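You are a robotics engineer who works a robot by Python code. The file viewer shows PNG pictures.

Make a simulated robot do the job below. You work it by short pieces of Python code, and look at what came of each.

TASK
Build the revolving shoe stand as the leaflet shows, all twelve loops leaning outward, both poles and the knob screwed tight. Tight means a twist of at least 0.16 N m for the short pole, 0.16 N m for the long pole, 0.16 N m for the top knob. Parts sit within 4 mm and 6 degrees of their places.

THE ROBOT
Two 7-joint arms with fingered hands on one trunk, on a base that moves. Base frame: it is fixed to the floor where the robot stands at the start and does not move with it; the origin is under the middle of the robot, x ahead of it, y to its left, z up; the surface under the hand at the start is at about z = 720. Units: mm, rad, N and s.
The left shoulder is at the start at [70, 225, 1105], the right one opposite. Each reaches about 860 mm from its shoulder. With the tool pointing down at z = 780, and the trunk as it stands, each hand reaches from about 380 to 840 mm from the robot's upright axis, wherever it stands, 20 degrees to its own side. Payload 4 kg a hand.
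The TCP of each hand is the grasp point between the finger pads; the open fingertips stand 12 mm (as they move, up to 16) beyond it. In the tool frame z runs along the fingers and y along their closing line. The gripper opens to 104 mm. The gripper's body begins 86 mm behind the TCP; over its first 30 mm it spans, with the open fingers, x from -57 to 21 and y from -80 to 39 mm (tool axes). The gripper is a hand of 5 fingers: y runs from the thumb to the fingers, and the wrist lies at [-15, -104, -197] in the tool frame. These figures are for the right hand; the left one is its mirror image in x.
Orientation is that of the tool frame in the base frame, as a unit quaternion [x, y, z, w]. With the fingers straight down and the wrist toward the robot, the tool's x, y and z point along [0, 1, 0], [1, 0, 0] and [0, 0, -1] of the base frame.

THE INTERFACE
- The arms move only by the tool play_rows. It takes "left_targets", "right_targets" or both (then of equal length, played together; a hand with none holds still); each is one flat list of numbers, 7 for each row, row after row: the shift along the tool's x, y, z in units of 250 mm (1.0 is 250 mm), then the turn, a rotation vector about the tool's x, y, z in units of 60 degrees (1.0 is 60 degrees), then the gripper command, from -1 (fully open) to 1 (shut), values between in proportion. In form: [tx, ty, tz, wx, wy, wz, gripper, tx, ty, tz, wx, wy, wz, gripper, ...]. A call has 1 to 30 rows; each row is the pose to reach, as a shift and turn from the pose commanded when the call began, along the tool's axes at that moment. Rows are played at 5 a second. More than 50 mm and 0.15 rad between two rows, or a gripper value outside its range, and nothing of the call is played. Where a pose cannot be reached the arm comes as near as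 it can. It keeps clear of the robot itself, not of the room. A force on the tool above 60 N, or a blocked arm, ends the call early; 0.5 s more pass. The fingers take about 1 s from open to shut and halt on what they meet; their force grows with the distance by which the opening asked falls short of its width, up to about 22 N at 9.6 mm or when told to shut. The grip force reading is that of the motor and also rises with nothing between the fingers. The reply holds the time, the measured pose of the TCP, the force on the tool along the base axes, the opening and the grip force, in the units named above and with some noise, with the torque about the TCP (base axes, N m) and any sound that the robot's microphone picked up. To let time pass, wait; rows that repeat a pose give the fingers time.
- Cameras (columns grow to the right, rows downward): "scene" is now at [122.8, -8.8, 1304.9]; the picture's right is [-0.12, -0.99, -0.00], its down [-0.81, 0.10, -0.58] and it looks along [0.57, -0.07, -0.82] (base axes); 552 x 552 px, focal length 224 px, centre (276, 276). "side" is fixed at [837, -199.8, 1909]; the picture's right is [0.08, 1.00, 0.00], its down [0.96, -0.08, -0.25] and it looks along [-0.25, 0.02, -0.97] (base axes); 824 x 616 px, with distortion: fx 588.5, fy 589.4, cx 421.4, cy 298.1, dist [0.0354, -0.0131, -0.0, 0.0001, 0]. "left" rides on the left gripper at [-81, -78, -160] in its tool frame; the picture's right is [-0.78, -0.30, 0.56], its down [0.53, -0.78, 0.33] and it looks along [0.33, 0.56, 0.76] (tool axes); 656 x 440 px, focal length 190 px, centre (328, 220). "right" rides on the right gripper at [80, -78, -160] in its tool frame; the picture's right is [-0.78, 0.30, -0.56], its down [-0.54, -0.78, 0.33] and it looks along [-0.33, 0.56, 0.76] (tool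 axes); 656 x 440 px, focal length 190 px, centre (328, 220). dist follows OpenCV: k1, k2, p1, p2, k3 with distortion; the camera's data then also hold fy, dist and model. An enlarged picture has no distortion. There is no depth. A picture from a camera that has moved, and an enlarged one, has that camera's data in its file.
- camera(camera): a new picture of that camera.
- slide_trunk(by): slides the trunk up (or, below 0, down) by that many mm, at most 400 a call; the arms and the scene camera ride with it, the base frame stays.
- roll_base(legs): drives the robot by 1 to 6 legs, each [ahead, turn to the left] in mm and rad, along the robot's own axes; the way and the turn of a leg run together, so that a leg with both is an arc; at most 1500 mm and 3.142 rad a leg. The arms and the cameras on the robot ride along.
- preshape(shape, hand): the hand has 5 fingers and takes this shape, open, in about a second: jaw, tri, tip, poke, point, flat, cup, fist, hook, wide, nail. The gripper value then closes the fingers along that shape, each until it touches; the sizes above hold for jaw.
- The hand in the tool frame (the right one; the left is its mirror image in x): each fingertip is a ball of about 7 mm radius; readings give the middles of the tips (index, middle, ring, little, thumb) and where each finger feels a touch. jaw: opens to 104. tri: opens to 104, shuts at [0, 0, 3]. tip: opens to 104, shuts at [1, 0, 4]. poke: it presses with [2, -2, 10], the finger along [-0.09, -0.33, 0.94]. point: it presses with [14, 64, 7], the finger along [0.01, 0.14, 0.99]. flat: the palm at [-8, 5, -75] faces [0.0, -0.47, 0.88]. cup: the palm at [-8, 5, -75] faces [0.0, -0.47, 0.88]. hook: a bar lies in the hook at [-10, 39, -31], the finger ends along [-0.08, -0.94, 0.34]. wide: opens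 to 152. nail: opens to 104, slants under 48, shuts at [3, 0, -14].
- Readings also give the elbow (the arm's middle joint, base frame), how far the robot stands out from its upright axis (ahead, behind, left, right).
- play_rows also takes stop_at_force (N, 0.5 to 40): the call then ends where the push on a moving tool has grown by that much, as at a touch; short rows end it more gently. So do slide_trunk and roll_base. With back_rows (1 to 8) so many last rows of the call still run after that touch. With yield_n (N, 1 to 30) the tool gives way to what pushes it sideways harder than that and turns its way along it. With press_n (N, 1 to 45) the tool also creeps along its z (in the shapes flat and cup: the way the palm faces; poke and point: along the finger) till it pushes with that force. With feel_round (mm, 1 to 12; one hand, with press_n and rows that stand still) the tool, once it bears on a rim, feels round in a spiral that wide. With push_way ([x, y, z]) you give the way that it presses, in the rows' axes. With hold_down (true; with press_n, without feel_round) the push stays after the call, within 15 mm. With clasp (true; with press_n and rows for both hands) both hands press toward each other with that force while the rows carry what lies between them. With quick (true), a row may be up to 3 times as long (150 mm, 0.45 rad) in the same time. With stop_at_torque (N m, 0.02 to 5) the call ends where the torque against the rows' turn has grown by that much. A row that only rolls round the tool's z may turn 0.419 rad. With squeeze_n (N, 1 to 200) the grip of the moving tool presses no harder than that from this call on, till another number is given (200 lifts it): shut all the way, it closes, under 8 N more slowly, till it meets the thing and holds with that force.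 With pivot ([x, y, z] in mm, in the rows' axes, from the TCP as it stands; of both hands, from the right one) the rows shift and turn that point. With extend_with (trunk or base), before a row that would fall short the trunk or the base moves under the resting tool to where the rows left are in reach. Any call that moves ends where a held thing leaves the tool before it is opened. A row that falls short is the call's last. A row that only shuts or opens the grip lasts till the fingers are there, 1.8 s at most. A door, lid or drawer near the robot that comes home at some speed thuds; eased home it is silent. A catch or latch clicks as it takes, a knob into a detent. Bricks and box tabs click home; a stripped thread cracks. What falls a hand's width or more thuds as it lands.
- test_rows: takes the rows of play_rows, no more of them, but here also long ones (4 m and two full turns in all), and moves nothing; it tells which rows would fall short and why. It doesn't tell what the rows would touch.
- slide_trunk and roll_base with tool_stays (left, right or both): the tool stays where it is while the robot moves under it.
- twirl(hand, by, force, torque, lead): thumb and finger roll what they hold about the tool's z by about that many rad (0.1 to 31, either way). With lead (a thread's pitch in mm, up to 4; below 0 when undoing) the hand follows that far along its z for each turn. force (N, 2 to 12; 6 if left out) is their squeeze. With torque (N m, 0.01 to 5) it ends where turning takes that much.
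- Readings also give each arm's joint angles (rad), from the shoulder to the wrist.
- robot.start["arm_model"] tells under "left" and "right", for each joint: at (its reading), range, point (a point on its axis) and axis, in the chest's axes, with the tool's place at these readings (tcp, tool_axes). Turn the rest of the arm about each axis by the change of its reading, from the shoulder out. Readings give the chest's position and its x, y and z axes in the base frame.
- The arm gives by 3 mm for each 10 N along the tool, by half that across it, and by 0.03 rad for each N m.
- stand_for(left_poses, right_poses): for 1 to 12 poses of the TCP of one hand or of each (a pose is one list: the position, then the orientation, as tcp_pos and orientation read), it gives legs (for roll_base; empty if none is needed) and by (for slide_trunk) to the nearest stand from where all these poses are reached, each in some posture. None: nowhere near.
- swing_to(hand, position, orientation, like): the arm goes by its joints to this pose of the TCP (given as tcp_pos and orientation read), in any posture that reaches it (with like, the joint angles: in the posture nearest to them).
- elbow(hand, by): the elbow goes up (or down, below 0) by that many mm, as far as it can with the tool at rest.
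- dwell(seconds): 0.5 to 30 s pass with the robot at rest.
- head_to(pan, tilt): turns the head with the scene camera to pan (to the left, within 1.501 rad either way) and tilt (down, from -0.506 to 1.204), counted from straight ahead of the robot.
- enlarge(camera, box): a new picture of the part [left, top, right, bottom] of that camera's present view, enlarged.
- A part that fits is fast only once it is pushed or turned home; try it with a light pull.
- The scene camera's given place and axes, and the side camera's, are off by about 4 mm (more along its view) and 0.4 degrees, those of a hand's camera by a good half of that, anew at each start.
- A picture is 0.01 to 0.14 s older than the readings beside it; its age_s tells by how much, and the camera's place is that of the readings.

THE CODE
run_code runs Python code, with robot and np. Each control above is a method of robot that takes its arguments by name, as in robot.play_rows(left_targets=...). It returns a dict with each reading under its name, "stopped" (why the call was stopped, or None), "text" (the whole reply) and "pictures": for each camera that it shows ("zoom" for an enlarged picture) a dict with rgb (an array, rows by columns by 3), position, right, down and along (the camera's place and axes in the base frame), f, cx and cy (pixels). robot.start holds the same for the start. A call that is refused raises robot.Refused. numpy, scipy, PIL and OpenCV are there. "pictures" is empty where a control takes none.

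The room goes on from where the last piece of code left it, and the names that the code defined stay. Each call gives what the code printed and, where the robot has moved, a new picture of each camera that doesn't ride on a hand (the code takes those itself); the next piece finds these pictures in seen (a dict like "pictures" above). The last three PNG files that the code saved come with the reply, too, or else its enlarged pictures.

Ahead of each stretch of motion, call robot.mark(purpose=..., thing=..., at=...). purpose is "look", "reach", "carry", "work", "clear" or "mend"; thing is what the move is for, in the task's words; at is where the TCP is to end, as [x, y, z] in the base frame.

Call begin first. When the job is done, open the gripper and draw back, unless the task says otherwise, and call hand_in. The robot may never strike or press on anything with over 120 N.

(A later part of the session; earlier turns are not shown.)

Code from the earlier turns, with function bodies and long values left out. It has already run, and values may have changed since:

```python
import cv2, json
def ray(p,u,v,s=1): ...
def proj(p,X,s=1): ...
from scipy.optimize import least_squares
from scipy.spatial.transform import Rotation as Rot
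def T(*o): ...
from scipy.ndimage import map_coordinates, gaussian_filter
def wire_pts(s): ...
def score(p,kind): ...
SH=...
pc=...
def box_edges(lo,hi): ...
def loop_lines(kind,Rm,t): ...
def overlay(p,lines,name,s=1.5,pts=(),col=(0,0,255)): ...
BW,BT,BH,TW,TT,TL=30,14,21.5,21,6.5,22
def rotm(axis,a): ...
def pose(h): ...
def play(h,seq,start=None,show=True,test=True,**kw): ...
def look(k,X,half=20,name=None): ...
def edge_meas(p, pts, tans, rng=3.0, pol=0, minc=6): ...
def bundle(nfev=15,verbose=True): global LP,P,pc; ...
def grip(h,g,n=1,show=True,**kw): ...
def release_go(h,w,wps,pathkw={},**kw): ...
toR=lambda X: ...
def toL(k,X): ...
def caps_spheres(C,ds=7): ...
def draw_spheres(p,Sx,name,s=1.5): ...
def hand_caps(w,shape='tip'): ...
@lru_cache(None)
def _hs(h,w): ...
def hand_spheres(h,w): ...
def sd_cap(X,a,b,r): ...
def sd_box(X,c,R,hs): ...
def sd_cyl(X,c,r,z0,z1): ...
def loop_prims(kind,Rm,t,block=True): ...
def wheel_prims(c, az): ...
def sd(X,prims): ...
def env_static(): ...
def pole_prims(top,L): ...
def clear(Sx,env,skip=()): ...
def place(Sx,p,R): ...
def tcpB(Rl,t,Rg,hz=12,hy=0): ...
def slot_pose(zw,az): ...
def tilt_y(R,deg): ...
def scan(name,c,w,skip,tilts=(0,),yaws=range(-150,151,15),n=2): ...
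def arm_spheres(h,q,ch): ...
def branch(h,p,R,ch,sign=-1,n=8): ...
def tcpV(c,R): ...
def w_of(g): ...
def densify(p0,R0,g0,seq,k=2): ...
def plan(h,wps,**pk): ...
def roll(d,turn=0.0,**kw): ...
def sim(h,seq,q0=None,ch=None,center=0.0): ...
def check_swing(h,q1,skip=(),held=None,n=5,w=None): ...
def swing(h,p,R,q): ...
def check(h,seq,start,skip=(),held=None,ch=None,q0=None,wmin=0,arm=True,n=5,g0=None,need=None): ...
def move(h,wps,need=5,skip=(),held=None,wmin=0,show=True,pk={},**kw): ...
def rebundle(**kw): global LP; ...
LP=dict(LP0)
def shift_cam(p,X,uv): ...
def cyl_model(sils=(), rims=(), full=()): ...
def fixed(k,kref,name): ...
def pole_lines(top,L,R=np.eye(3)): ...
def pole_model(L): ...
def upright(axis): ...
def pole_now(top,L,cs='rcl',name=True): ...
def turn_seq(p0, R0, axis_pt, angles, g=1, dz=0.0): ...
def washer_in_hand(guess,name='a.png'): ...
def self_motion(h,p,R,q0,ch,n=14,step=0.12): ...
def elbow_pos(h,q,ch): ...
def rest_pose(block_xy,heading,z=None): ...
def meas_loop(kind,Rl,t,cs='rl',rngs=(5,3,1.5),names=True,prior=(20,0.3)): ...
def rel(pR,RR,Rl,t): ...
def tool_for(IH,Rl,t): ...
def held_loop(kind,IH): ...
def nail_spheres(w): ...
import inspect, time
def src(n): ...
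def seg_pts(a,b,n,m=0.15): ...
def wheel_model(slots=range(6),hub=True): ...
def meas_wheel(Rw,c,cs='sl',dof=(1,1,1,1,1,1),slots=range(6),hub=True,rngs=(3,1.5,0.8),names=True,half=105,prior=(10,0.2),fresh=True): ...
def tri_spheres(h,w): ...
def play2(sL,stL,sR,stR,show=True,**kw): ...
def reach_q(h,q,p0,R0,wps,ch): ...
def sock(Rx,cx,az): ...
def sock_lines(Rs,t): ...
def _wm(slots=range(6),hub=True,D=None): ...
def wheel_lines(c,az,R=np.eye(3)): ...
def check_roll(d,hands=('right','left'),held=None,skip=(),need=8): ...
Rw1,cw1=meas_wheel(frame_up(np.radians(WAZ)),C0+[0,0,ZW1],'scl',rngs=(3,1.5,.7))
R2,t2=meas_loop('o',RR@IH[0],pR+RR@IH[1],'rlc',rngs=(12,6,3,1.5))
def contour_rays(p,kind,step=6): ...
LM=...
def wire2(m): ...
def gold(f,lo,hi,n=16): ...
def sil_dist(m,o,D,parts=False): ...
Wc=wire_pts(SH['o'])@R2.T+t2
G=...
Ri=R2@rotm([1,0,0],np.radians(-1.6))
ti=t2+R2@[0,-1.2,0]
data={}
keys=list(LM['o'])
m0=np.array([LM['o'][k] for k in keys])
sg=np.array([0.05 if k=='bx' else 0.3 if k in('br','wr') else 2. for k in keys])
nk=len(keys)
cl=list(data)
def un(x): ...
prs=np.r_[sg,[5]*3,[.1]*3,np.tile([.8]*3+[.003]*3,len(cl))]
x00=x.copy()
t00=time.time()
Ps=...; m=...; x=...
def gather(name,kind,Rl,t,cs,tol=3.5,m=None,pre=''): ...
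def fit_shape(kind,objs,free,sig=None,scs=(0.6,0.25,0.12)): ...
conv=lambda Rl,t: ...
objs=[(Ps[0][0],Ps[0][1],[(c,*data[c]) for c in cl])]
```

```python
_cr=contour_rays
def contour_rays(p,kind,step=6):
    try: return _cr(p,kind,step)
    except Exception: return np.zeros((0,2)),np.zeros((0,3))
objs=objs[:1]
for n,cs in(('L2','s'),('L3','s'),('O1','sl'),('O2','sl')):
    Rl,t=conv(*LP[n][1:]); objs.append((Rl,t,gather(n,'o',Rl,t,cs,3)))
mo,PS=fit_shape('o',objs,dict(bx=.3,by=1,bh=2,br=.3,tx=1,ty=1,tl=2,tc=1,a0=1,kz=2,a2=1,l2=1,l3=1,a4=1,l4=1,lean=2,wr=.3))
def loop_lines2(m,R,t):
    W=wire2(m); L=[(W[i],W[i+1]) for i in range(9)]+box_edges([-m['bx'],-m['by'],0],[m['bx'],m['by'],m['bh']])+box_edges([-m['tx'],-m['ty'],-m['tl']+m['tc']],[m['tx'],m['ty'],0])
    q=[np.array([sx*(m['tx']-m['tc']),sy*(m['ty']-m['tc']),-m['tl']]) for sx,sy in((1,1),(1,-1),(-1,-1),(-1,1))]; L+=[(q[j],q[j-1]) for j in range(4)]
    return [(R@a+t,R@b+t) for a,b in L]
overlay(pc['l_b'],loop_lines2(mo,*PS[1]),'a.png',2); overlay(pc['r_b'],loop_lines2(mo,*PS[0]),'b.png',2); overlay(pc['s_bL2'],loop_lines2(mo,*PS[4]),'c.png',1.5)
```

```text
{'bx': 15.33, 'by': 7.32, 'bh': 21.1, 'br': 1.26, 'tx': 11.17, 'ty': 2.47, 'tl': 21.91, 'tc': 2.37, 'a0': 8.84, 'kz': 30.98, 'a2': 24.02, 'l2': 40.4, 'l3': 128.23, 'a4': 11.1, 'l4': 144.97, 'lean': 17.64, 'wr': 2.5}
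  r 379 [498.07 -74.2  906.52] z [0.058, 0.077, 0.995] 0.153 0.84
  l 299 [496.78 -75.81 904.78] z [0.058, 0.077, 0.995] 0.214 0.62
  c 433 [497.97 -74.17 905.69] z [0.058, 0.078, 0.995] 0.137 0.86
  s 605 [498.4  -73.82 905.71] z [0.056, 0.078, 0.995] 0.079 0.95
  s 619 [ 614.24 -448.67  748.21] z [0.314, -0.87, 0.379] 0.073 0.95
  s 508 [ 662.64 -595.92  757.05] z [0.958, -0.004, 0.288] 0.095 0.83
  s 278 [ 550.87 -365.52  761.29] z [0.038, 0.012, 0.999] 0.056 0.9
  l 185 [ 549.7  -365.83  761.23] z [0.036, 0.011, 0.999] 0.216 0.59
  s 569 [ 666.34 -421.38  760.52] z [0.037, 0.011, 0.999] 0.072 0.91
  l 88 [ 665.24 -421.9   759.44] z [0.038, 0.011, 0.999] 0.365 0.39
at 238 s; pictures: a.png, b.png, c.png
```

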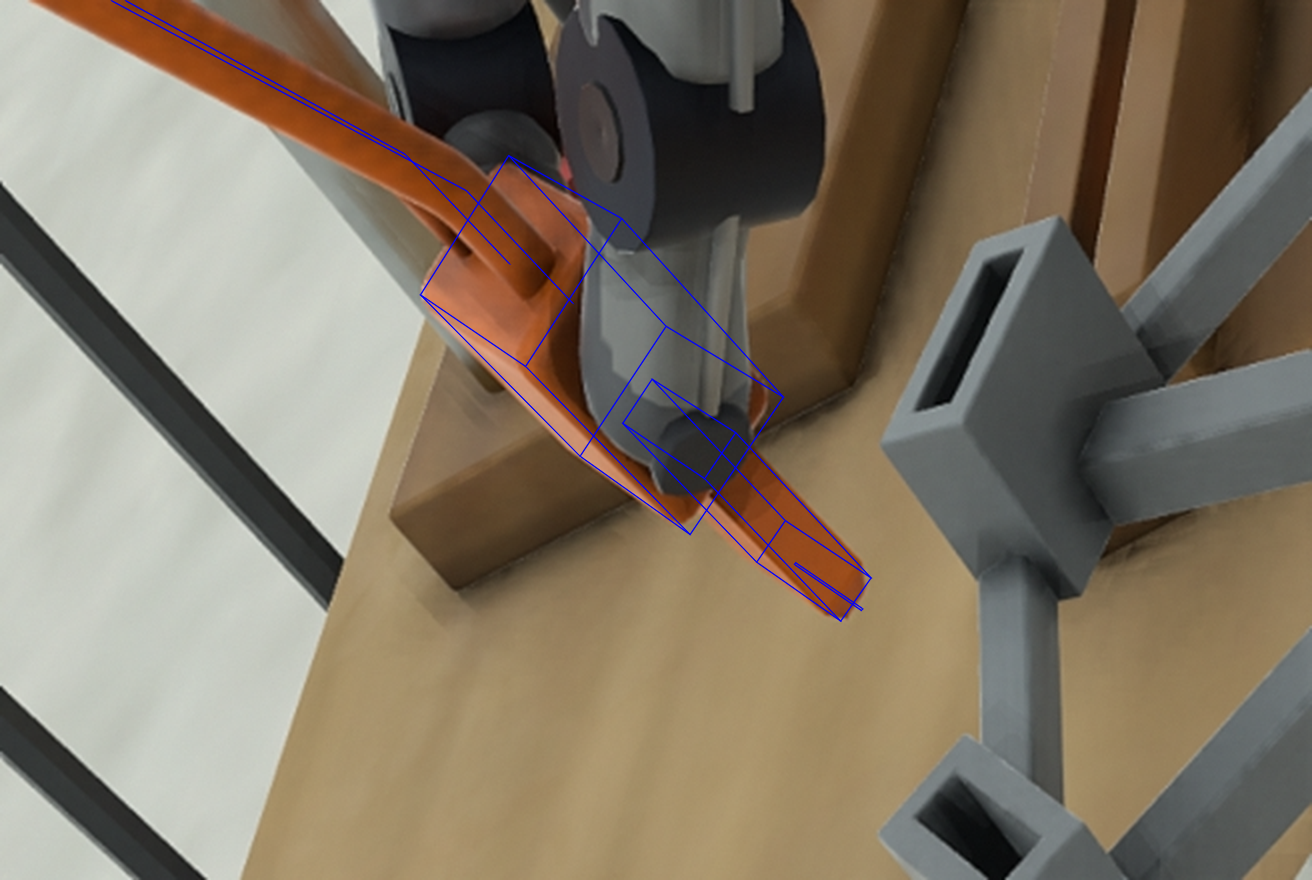

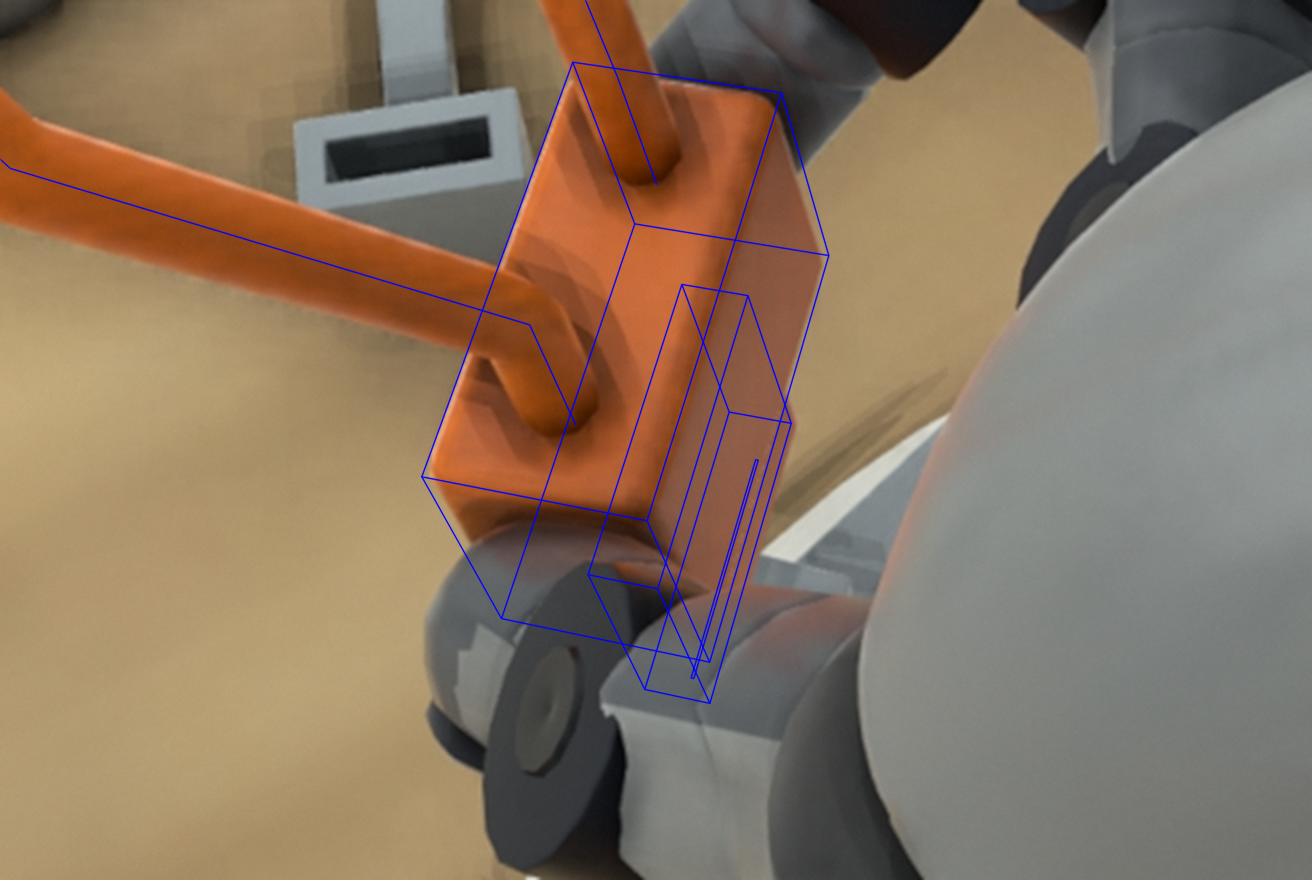

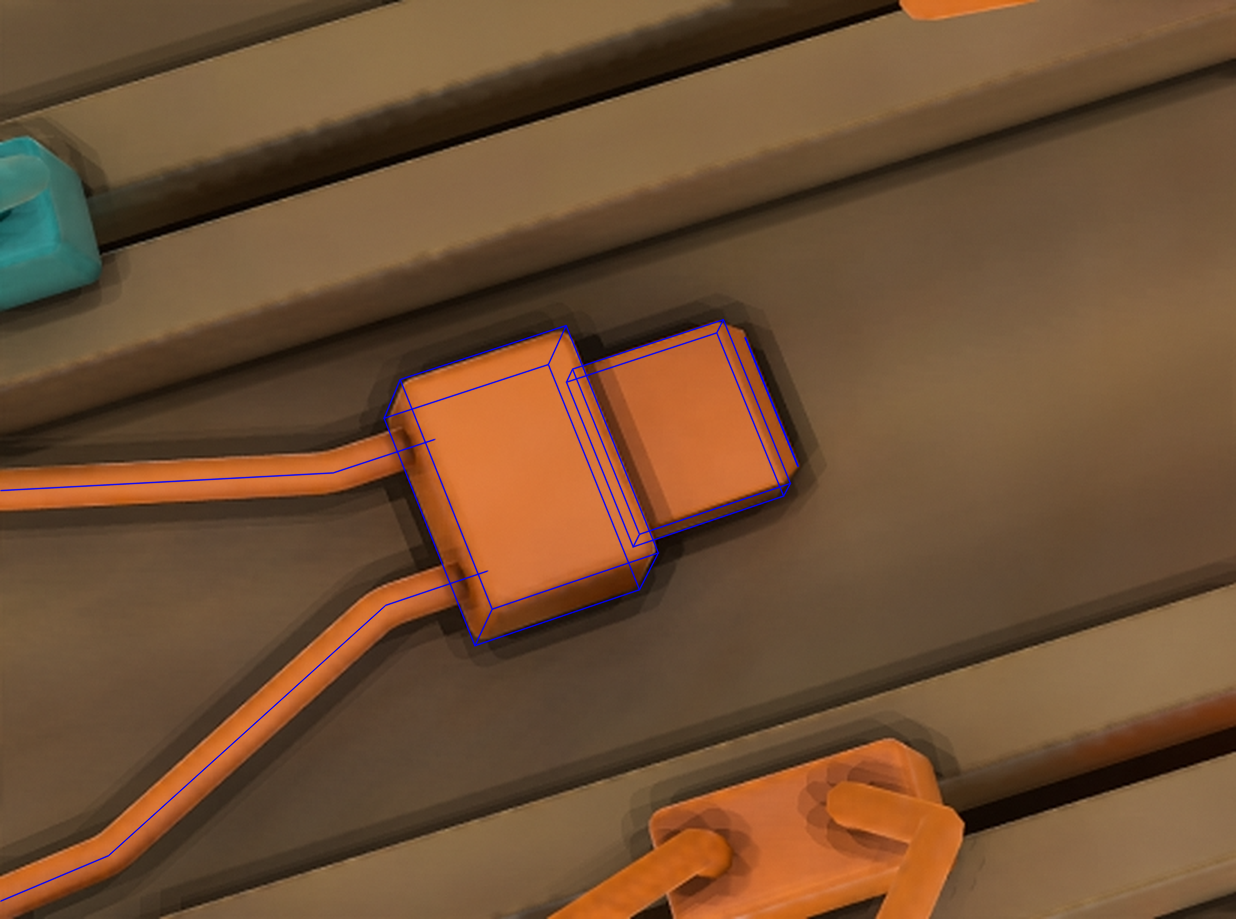

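```python
LM['o']=dict(mo,ty=2.55,tcy=1.1,lean=18.0)
def sil_dist(m,o,D,parts=False):
    W=wire2(m); best=np.full(len(D),1e3)
    for i in range(9):
        a,e=W[i],W[i+1]-W[i]; w=a-o; ed=D@e; wd=D@w
        s=np.clip((wd*ed-w@e)/(e@e-ed**2+1e-9),0,1); X=w+s[:,None]*e; best=np.minimum(best,np.linalg.norm(X-(X*D).sum(1)[:,None]*D,axis=1)-m['wr'])
    s0=-(D@o); near=np.linalg.norm(o+s0[:,None]*D,axis=1)<36; db=np.full(len(D),1e3); dt=db.copy()
    if near.any():
        Dn=D[near]; s0=s0[near]; hb=np.array([m['bx'],m['by'],m['bh']/2])-m['br']
        def fb(s):
            q=np.abs(o+s[:,None]*Dn-[0,0,m['bh']/2])-hb; return np.linalg.norm(np.maximum(q,0),axis=1)+np.minimum(q.max(1),0)-m['br']
        def ft(s):
            X=o+s[:,None]*Dn; x=np.abs(X[:,0])-m['tx']; y=np.abs(X[:,1])-m['ty']; z=-X[:,2]-m['tl']
            return np.max([x,y,z,X[:,2]-2,(x+z+m['tc'])*.707,(y+(z+m['tc'])*m['tcy']/m['tc'])*.9],0)
        db[near]=gold(fb,s0-35,s0+35,18); dt[near]=gold(ft,s0-35,s0+35,18)
    if parts: return np.stack([best,db,dt],1)
    return np.minimum(best,np.minimum(db,dt))
def loop_lines2(m,R,t):
    W=wire2(m); L=[(W[i],W[i+1]) for i in range(9)]+box_edges([-m['bx'],-m['by'],0],[m['bx'],m['by'],m['bh']])+box_edges([-m['tx'],-m['ty'],-m['tl']+m['tc']],[m['tx'],m['ty'],0])
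    q=[np.array([sx*(m['tx']-m['tc']),sy*(m['ty']-m['tcy']),-m['tl']]) for sx,sy in((1,1),(1,-1),(-1,-1),(-1,1))]; L+=[(q[j],q[j-1]) for j in range(4)]
    return [(R@a+t,R@b+t) for a,b in L]
rob=lambda r:np.sign(r)*np.sqrt(np.log1p(r*r))
def joint(kind,Rl,tl,cs,Rw=None,cw=None,az=None,wcs=None,scs=(2.5,1.0,0.4,0.2),show='',lp=(6,.15),verbose=True):
    # loop pose (and wheel pose) from several cameras, each with its own small pose error
    m=LM[kind]; wcs=(cs if wcs is None else wcs) if Rw is not None else ''; cams=list(dict.fromkeys(cs+wcs))
    V={c:(o,D) for c,o,D in gather('',kind,Rl,tl,cs,tol=3*scs[0]+1)}; WP={}
    for c in wcs:
        WP[c]=[look(c+'_w',[cw],105)]+([look(c+'_k',[sock(Rw,cw,az)[1]],26)] if az is not None else [])
    Lw,Tw=_wm(); x=np.zeros(12+6*len(cams)); ce={'r':1.0,'l':1.5,'c':1.0,'s':0.8}
    prs=np.r_[[lp[0]]*3,[lp[1]]*3,[1.5]*3,.03,.03,.1,np.concatenate([[ce[c]]*3+[.003]*3 for c in cams])]
    def P_(x,c,R,t,i):
        R=Rot.from_rotvec(x[i+3:i+6]).as_matrix()@R; t=t+x[i:i+3]
        if c is None: return R,t
        z=x[12+6*cams.index(c):][:6]; E=Rot.from_rotvec(z[3:]).as_matrix(); return E@R,tl+E@(t-tl)+z[:3]
    for sc_ in scs:
        M={}
        for c in wcs:
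            R,t=P_(x,c,Rw,cw,6); M[c]=[]
            for p in WP[c]:
                e=edge_meas(p,Lw@R.T+t,Tw@R.T,max(0.8,1.3*sc_),minc=4)
                if e: M[c].append((p,Lw[[a[0] for a in e]],np.array([a[1] for a in e]),np.array([a[2] for a in e]),np.array([a[3] for a in e])))
        def fl(x,c):
            R,t=P_(x,c,Rl,tl,0); return rob(sil_dist(m,R.T@(V[c][0]-t),V[c][1]@R)/sc_)*0.4
        def fw(x,c):
            R,t=P_(x,c,Rw,cw,6); return np.concatenate([np.zeros(0)]+[rob(((proj(p,L@R.T+t)-uv)*nv).sum(1)/ppm/sc_)*0.5 for p,L,uv,nv,ppm in M[c]])
        blocks=[(fl,c,0) for c in V if len(V[c][1])]+[(fw,c,6) for c in wcs]
        f=lambda x:np.concatenate([g(x,c) for g,c,_ in blocks]+[x/prs])
        def J(x):
            B=[]
            for g,c,i in blocks:
                r0=g(x,c); Jb=np.zeros((len(r0),len(x))); k0=12+6*cams.index(c)
                for j in list(range(i,i+6))+list(range(k0,k0+6)):
                    h=2e-2 if j%6<3 else 2e-4; y=x.copy(); y[j]+=h; Jb[:,j]=(g(y,c)-r0)/h
                B.append(Jb)
            return np.concatenate(B+[np.diag(1/prs)])
        s=least_squares(f,x,J,x_scale=np.tile([1,1,1,.01,.01,.01],len(x)//6),max_nfev=7); x=s.x
    q={}
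    for c in V:
        R,t=P_(x,c,Rl,tl,0); d=sil_dist(m,R.T@(V[c][0]-t),V[c][1]@R); q[c]=(len(d),round(float((np.abs(d)<.35).mean()),2) if len(d) else 0)
    ref='r' if 'r' in cams else None; R2,t2=P_(x,ref,Rl,tl,0); out=[R2,t2]
    if verbose: print('loop',t2,'moved',t2-tl,'turned',np.degrees(Rot.from_matrix(Rl.T@R2).as_rotvec()),q)
    if Rw is not None:
        Rw2,cw2=P_(x,ref,Rw,cw,6); out+=[Rw2,cw2]
        if az is not None:
            Rs,ts=sock(Rw2,cw2,az)
            if verbose: print('wheel',cw2,'up',Rw2[:,2].round(3).tolist(),'slot az',round(np.degrees(np.arctan2(Rs[1,1],Rs[0,1])),1),'| tongue tip in slot',Rs.T@(t2+R2@[0,0,-22]-ts),'block',Rs.T@(t2-ts),'rot',np.degrees(Rot.from_matrix(Rs.T@R2).as_rotvec()))
    for c,n in zip(show,'abc'):
        L=loop_lines2(m,*P_(x,c,Rl,tl,0))+(wheel_lines(P_(x,c,Rw,cw,6)[1],90,P_(x,c,Rw,cw,6)[0]) if c in wcs else [])
        overlay(pc[c+'_b'],L,n+'.png',1.2)
    return out
t00=time.time()
R2,t2,Rw1,cw1=joint('o',*PS[0],'rlcs',Rw1,cw1,53,wcs='lcs',show='lrc'); print(time.time()-t00)
```

```text
loop [498.26 -74.04 906.47] moved [ 0.18  0.15 -0.05] turned [ 0.41 -0.04  0.06] {'r': (388, 0.85), 'l': (323, 0.59), 'c': (458, 0.83), 's': (599, 0.95)}
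wheel [ 442.83 -144.11  854.76] up [-0.0, 0.0, 1.0] slot az 52.7 | tongue tip in slot [ 1.67 -2.65 29.81] block [ 1.64 -0.68 51.72] rot [-5.13 -0.01  0.95]
34.512042760849
at 238 s; pictures: a.png, b.png, c.png
```

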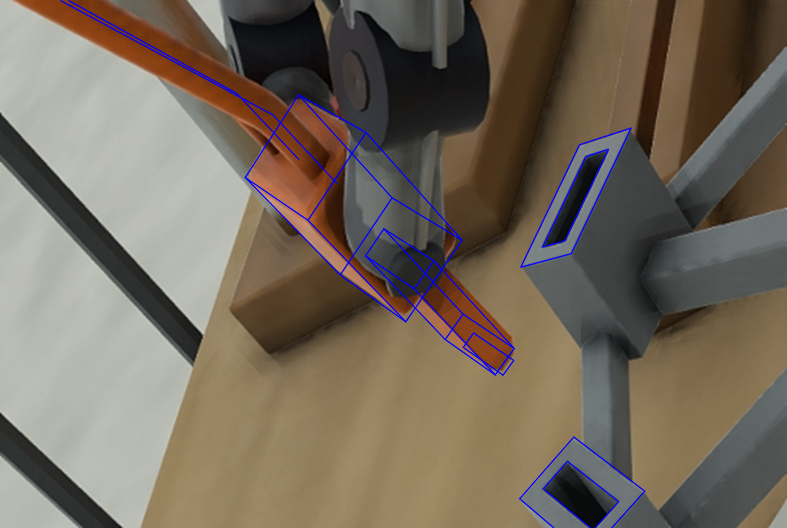

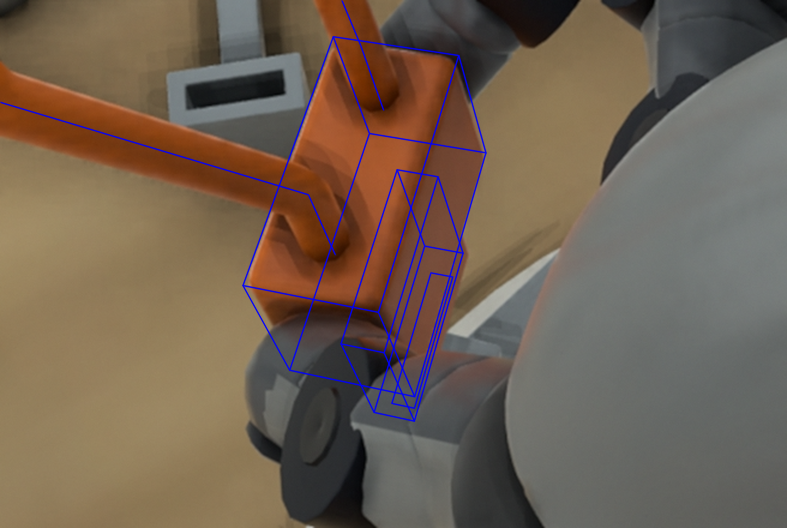

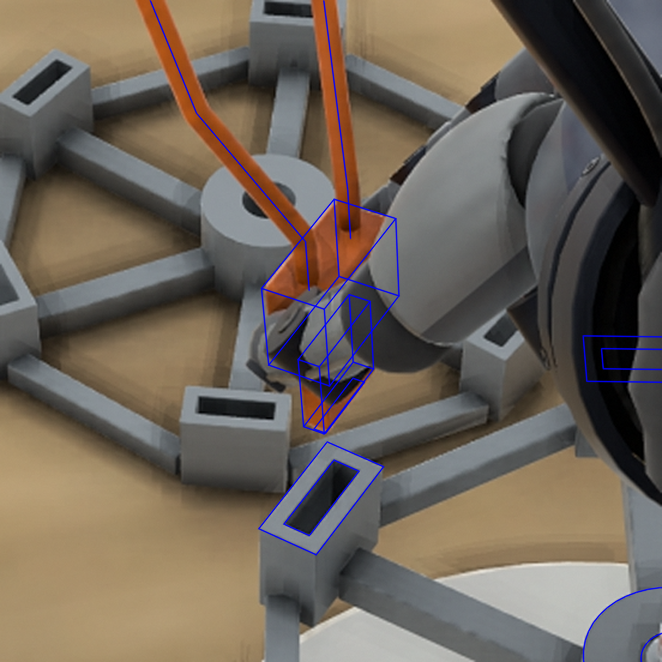

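```python
LM['o']['lean']=17.5
dRl=rotm([1,0,0],np.radians(-0.5)); k_=t2+R2@[0,0,31]; R2=R2@dRl; t2=k_-R2@[0,0,31]
pR,RR=pose('right'); IH=rel(pR,RR,R2,t2); Rs,ts=sock(Rw1,cw1,53)
p1,R1=tool_for(IH,Rs,ts+Rs@[0,0,22+5])
r=move('right',[(p1+[0,0,12],R1,None),(p1,R1,None)],held=held_loop('o',IH),wmin=30,need=2,pk=dict(step=14,blend=6))
pR,RR=pose('right'); R2,t2,Rw1,cw1=joint('o',RR@IH[0],pR+RR@IH[1],'rlcs',Rw1,cw1,53,wcs='lcs',scs=(1.0,.4,.2),show='lc')
```

```text
5 rows; ik err 0.0 margin 0.2 j 7 | ['held-wheel1:5.5@4', 'hand-pole1:27.7@4', 'hand-wheel1:32.2@4', 'held-pole1:79.5@4', 'held-base:117.2@4'] q [ 1.59  0.72 -1.92  2.28  0.34 -1.36  2.8 ]
t 239.3 stopped: None
   right_tcp_pos: [497.1, -73.8, 894.9]
   right_contact_force: [-0.4, 0.7, -1.0]
   right_wrist_torque: [0.01, 0.03, 0.02]
   right_width: 25.9
   right_finger_force: 14.0
   right_fingertips: [[0.2, 19.4, 3.8], [-8.8, -2.7, -59.1], [-25.4, -5.0, -64.6], [-38.0, -4.5, -69.3], [-1.7, -21.0, 1.9]]
   right_touch: [[0.1, 14.6, 3.8], -, -, -, [-0.7, -15.7, 2.9]]
   right_joint angles: [1.464, 0.742, -1.796, 2.281, 0.311, -1.401, 2.709]
   right joints allow a turn about the tool's z of: [1.047, -1.571]
loop [497.44 -71.1  881.64] moved [ 0.11  0.17 -0.08] turned [ 0.36  0.05 -0.06] {'r': (379, 0.89), 'l': (261, 0.67), 'c': (426, 0.89), 's': (480, 0.88)}
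wheel [ 441.72 -143.25  855.57] up [-0.001, 0.001, 1.0] slot az 52.8 | tongue tip in slot [0.74 1.23 4.12] block [ 0.74  1.14 26.12] rot [ 0.23 -0.01 -0.12]
at 239 s; pictures: scene, side, a.png, b.png
```

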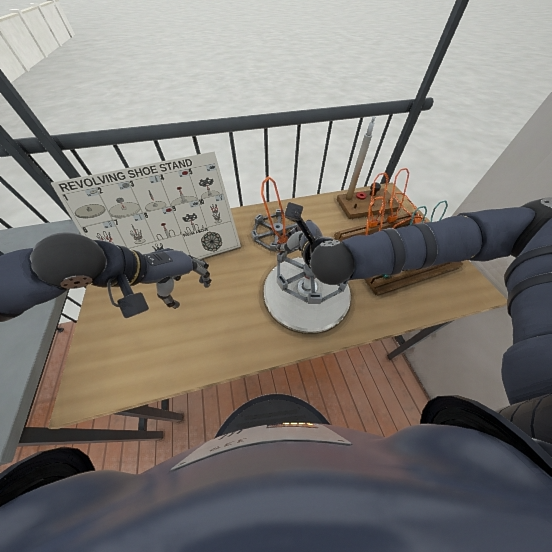

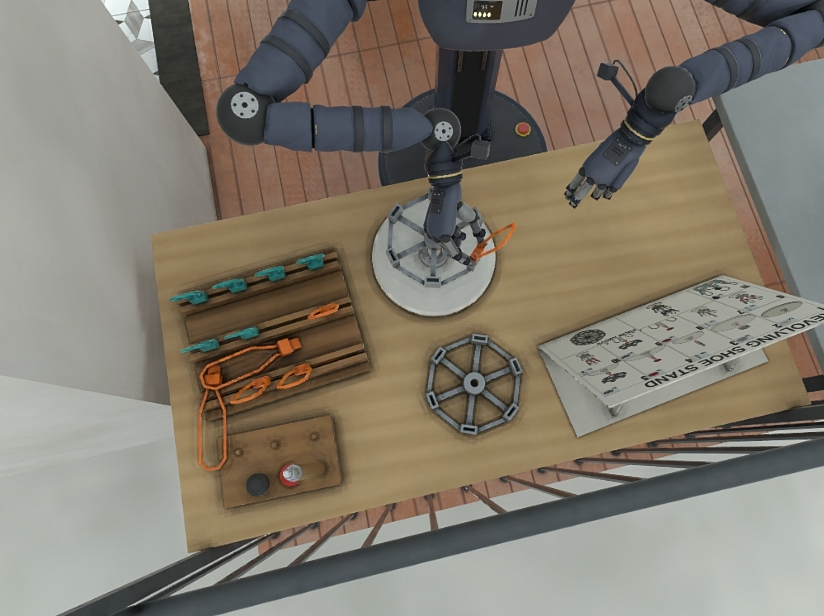

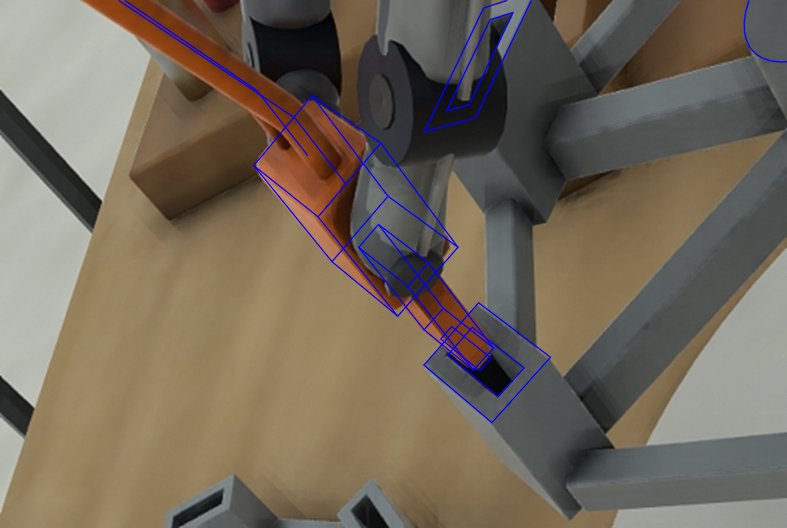

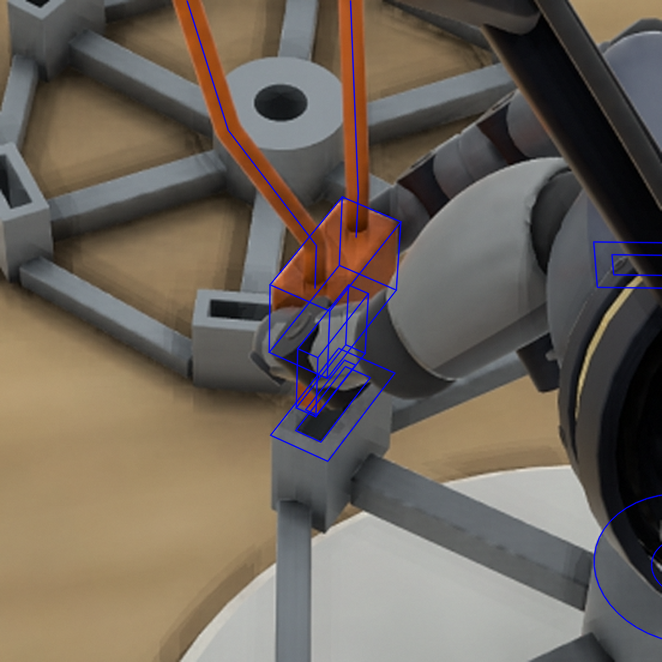

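```python
def insert(kind,R2,t2,Rw,cw,az,F=5,extra=3):
    pR,RR=pose('right'); IH=rel(pR,RR,R2,t2); Rs,ts=sock(Rw,cw,az); h0=(Rs.T@(t2-ts))[2]
    hs=[h for h in(h0-1.5,23,20.5,17,12,7,3,0.5,-extra/2,-extra) if h<h0-1]
    seq=[(*tool_for(IH,Rs,ts+Rs@[0,0,h]),1) for h in hs]
    r=play('right',seq,(pR,RR),stop_at_force=F); print('chest',r['chest position']); return IH,r
IH,r=insert('o',R2,t2,Rw1,cw1,53)
pR,RR=pose('right'); R2,t2,Rw1,cw1=joint('o',RR@IH[0],pR+RR@IH[1],'rlcs',Rw1,cw1,53,wcs='lcs',scs=(2,1.0,.4,.2),show='lc')
```

```text
t 241.7 stopped: None
   right_tcp_pos: [496.0, -73.9, 867.8]
   right_contact_force: [0.4, 0.1, -0.7]
   right_wrist_torque: [0.01, 0.01, -0.01]
   right_width: 25.9
   right_finger_force: 13.8
   right_fingertips: [[0.2, 19.4, 3.8], [-8.8, -2.7, -59.1], [-25.4, -5.0, -64.6], [-38.0, -4.5, -69.3], [0.0, -21.1, 1.6]]
   right_touch: [[-0.3, 14.4, 3.7], -, -, -, [0.3, -16.0, 2.5]]
   right_joint angles: [1.36, 0.744, -1.773, 2.257, 0.225, -1.395, 2.695]
   right joints allow a turn about the tool's z of: [1.222, -1.571]
chest [-24.9, 0.1, 1107.0]
loop [497.17 -72.65 853.15] moved [-0.11  0.27  0.24] turned [ 0.3   0.3  -0.15] {'r': (430, 0.8), 'l': (247, 0.67), 'c': (413, 0.84), 's': (520, 0.79)}
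wheel [ 442.91 -144.02  855.66] up [0.018, 0.026, 1.0] slot az 52.5 | tongue tip in slot [ -0.59   0.59 -21.68] block [-0.48 -0.31  0.3 ] rot [2.34 0.27 0.03]
at 242 s; pictures: scene, side, a.png, b.png
```

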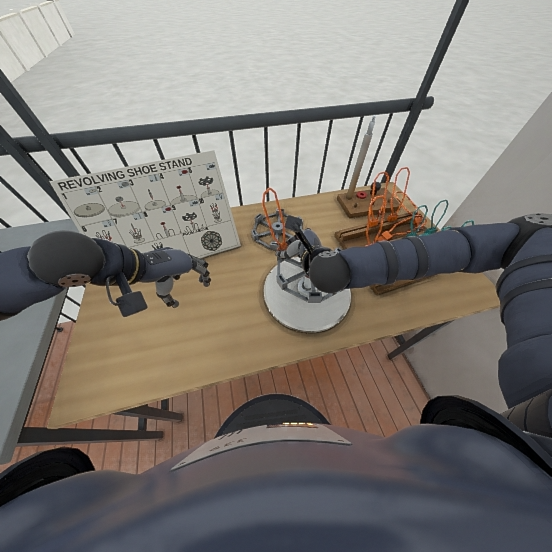

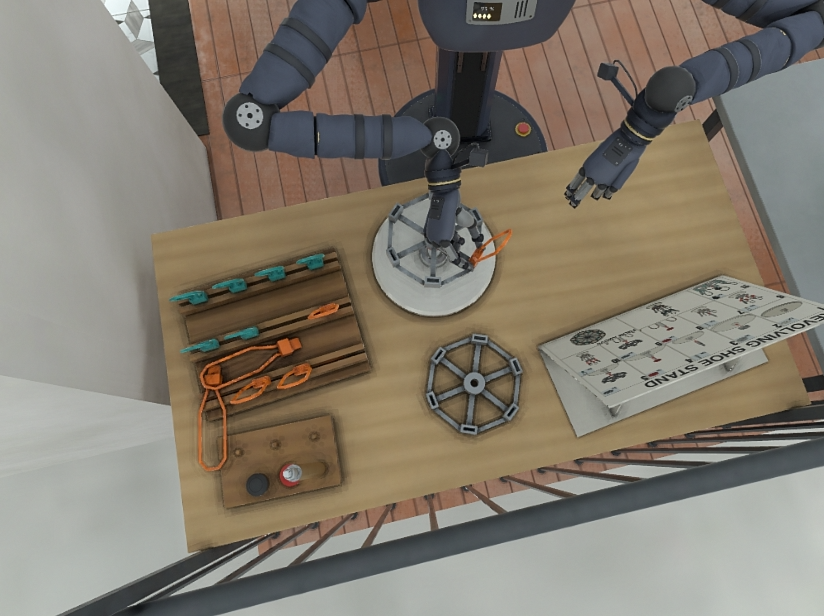

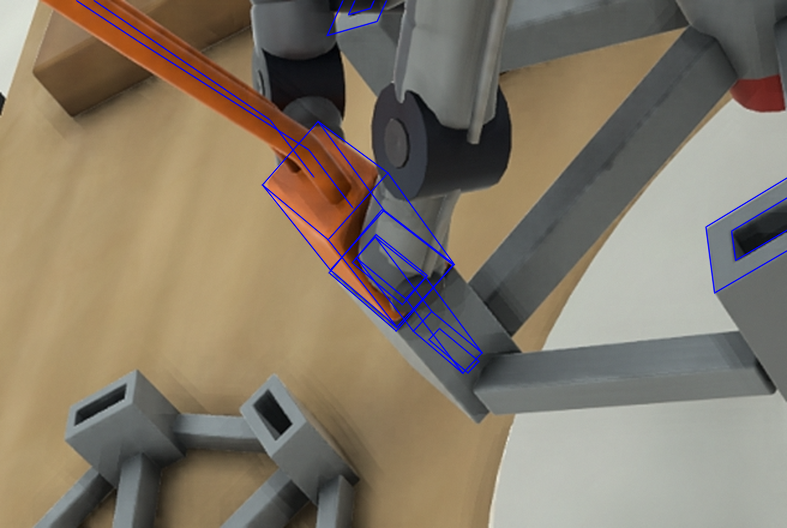

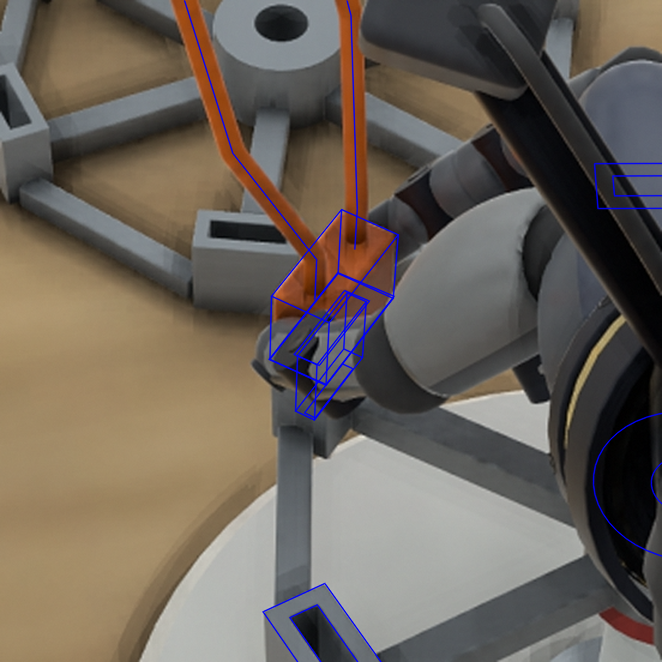

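```python
robot.mark(purpose='work',thing='orange loop',at=(pR-[0,0,3]).tolist())
p0,R0=pose('right')
r=play('right',[(p0+[0,0,-z],R0,1) for z in(1,2,3,4,5,6)],(p0,R0),stop_at_force=6)
print(pose('right')[0]-p0)
pR,RR=pose('right'); R2,t2,Rw1,cw1=joint('o',RR@IH[0],pR+RR@IH[1],'rlcs',Rw1,cw1,53,wcs='lcs',scs=(1.5,.5,.2),show='lc')
```

```text
t 243.5 stopped: stopped in row 6 (right hand): the force on the tool changed by as much as was asked; the commanded pose now lies on the row's line, as far along as the tool got
   right_tcp_pos: [494.5, -73.6, 865.6]
   right_contact_force: [0.7, 0.8, 2.5]
   right_wrist_torque: [0.0, -0.03, 0.03]
   right_width: 26.3
   right_finger_force: 13.8
   right_fingertips: [[0.2, 19.4, 3.8], [-8.8, -2.7, -59.1], [-25.4, -5.0, -64.6], [-38.0, -4.5, -69.3], [0.0, -21.1, 1.6]]
   right_touch: [[0.3, 15.1, 3.9], -, -, -, [-0.4, -16.2, 3.3]]
   right_joint angles: [1.353, 0.744, -1.772, 2.251, 0.218, -1.393, 2.693]
   right joints allow a turn about the tool's z of: [1.222, -1.571]
   stopped in row 6 (right hand): the force on the tool changed by as much as was asked; the commanded pose now lies on the row's line, as far along as the tool got
[ 0.52  0.83 -2.58]
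loop [497.7  -71.84 851.13] moved [-0.1   0.26  0.8 ] turned [-1.76  0.47 -0.58] {'r': (396, 0.85), 'l': (267, 0.68), 'c': (402, 0.89), 's': (475, 0.83)}
wheel [ 442.89 -142.93  855.64] up [0.02, 0.032, 0.999] slot az 52.2 | tongue tip in slot [ -0.57   0.12 -23.12] block [-0.34 -0.12 -1.12] rot [ 0.64  0.58 -0.12]
at 244 s; pictures: scene, side, a.png, b.png
```

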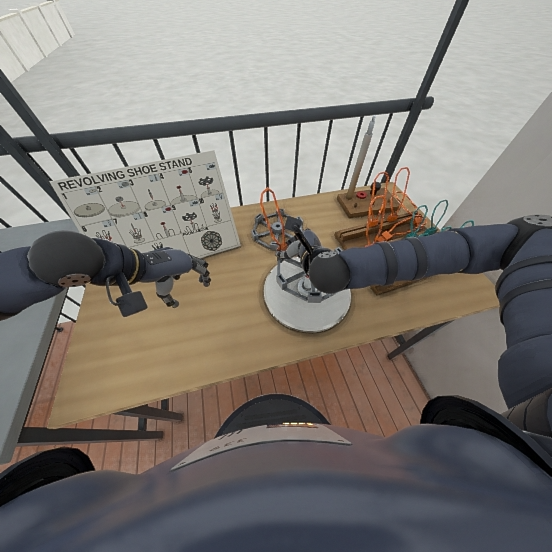

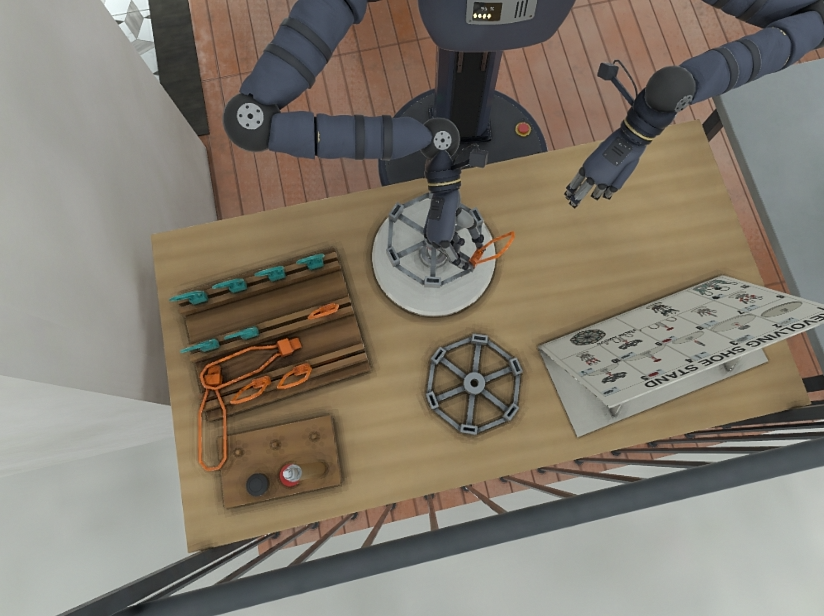

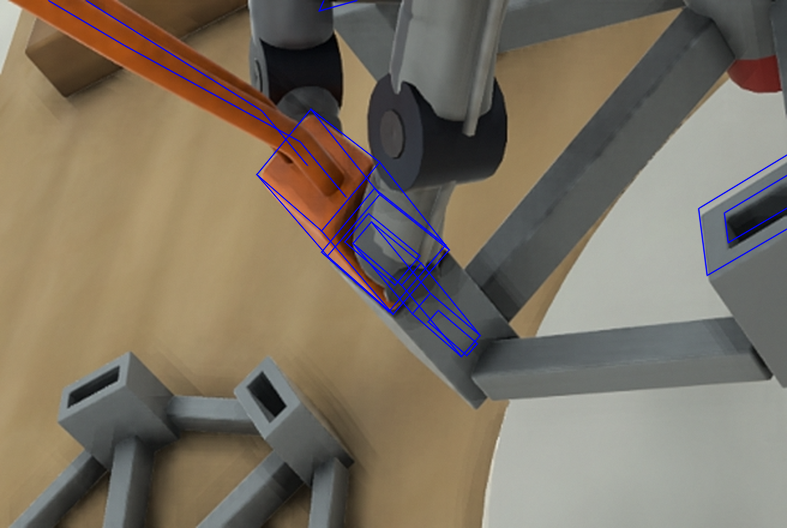

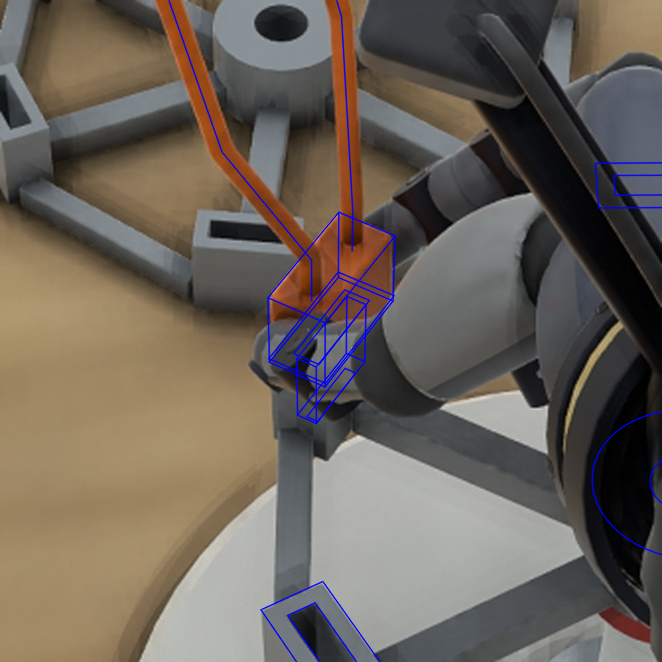

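```python
def loop_prims2(kind,Rm,t,block=True):
    m=LM[kind]; W=wire2(m)@Rm.T+t; L=[('cap',W[i],W[i+1],2.4) for i in range(9)]
    if block: L+=[('box',t+Rm@[0,0,11],Rm,np.array([15,7,10.])),('box',t+Rm@[0,0,-10.5],Rm,np.array([11,2.5,11.5]))]
    return L
print(loop_prims('o',np.eye(3),np.zeros(3))[::5]); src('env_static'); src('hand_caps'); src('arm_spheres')
```

```text
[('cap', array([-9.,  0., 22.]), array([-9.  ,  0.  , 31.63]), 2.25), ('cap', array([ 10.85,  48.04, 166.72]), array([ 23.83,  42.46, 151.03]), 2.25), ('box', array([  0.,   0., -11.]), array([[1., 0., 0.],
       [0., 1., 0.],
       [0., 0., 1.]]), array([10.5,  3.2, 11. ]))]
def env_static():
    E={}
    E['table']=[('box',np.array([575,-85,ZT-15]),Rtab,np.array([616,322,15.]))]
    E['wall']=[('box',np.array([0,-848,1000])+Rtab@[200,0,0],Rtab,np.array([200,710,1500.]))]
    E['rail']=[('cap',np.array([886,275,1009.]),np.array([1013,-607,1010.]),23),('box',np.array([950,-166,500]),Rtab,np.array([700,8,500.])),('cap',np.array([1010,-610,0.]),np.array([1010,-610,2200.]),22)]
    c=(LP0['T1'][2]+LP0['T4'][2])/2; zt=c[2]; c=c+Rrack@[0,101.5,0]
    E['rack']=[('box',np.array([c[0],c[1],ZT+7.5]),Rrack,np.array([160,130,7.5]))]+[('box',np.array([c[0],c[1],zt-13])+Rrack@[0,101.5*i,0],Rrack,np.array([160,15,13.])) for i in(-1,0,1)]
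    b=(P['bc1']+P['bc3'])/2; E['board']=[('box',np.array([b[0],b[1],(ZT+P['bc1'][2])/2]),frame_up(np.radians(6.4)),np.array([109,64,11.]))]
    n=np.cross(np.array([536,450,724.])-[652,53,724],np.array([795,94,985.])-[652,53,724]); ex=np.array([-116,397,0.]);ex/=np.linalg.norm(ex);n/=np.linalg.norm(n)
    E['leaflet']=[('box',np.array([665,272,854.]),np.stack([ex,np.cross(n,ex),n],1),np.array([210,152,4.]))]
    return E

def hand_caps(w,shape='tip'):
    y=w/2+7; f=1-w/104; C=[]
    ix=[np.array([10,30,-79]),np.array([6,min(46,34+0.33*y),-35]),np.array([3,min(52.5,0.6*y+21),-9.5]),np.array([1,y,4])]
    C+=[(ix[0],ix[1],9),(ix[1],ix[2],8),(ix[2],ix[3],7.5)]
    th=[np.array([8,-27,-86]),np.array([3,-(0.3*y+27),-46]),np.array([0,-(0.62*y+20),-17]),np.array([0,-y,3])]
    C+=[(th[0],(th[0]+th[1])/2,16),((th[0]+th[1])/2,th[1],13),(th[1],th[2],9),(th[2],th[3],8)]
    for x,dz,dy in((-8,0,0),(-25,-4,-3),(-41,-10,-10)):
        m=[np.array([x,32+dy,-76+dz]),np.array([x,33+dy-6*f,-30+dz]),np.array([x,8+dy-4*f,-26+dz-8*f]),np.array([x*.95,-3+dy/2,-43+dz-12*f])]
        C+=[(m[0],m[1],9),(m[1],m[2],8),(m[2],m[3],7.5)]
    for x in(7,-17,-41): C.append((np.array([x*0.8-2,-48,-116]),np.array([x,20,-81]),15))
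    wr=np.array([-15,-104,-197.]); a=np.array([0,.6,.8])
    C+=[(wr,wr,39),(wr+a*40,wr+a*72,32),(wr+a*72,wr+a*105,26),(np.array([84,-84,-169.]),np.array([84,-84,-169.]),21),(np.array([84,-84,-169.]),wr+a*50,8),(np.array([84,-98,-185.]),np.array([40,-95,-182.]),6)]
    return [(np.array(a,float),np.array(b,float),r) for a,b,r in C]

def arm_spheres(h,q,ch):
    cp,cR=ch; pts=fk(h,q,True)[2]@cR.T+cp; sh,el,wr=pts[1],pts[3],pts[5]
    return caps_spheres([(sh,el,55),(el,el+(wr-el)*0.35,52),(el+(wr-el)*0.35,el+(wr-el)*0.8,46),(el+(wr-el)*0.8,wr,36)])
at 244 s; pictures: none, as the robot has not moved
```

```python
loop_prims=loop_prims2
def held_loop(kind,IH):
    W=wire2(LM[kind]); C=[(W[i],W[i+1],2.4) for i in range(9)]+[(np.array([-8,0,z]),np.array([8,0,z]),7) for z in(8,14)]+[(np.array([x,0,-2]),np.array([x,0,-19.5]),2.6) for x in(-8.5,-4,0,4,8.5)]
    s=caps_spheres(C,ds=4); s[:,:3]=s[:,:3]@IH[0].T+IH[1]; return s
LM['t']=dict(LM['o'],l3=70.5,l4=87.2,lean=14.6)
conv=lambda Rl,t:(Rl@rotm([1,0,0],np.radians(-2.2)),t+Rl@[0,-1.8,-1.5])
objs=[]
for n,cs in(('T1','sl'),('T2','sl'),('T3','s'),('T5','s')):
    Rl,t=conv(*LP[n][1:]); objs.append((Rl,t,gather(n,'t',Rl,t,cs,3.5)))
mt,PT=fit_shape('t',objs,dict(kz=1,a2=1,l2=1,l3=2,a4=1,l4=2,lean=2,wr=.3))
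overlay(pc['s_fT1'],loop_lines2(mt,*PT[0]),'a.png',1.5); overlay(pc['l_fT1'],loop_lines2(mt,*PT[1]),'b.png',1.5)
```

```text
{'bx': 15.33, 'by': 7.32, 'bh': 21.1, 'br': 1.26, 'tx': 11.17, 'ty': 2.55, 'tl': 21.91, 'tc': 2.37, 'a0': 8.84, 'kz': 30.48, 'a2': 23.37, 'l2': 39.91, 'l3': 70.2, 'a4': 10.83, 'l4': 87.98, 'lean': 15.39, 'wr': 2.79, 'tcy': 1.1}
  s 273 [ 452.33 -387.87  764.6 ] z [0.035, 0.012, 0.999] 0.055 0.88
  l 88 [ 451.98 -387.83  763.61] z [0.033, 0.012, 0.999] 0.377 0.39
  s 298 [ 470.01 -465.73  764.38] z [0.035, 0.01, 0.999] 0.065 0.87
  l 39 [ 470.17 -465.54  763.15] z [0.035, 0.01, 0.999] 1.365 0.31
  s 322 [ 487.81 -543.72  764.14] z [0.035, 0.01, 0.999] 0.063 0.86
  s 323 [ 587.47 -519.93  768.22] z [0.02, 0.009, 1.0] 0.062 0.93
at 244 s; pictures: a.png, b.png
```

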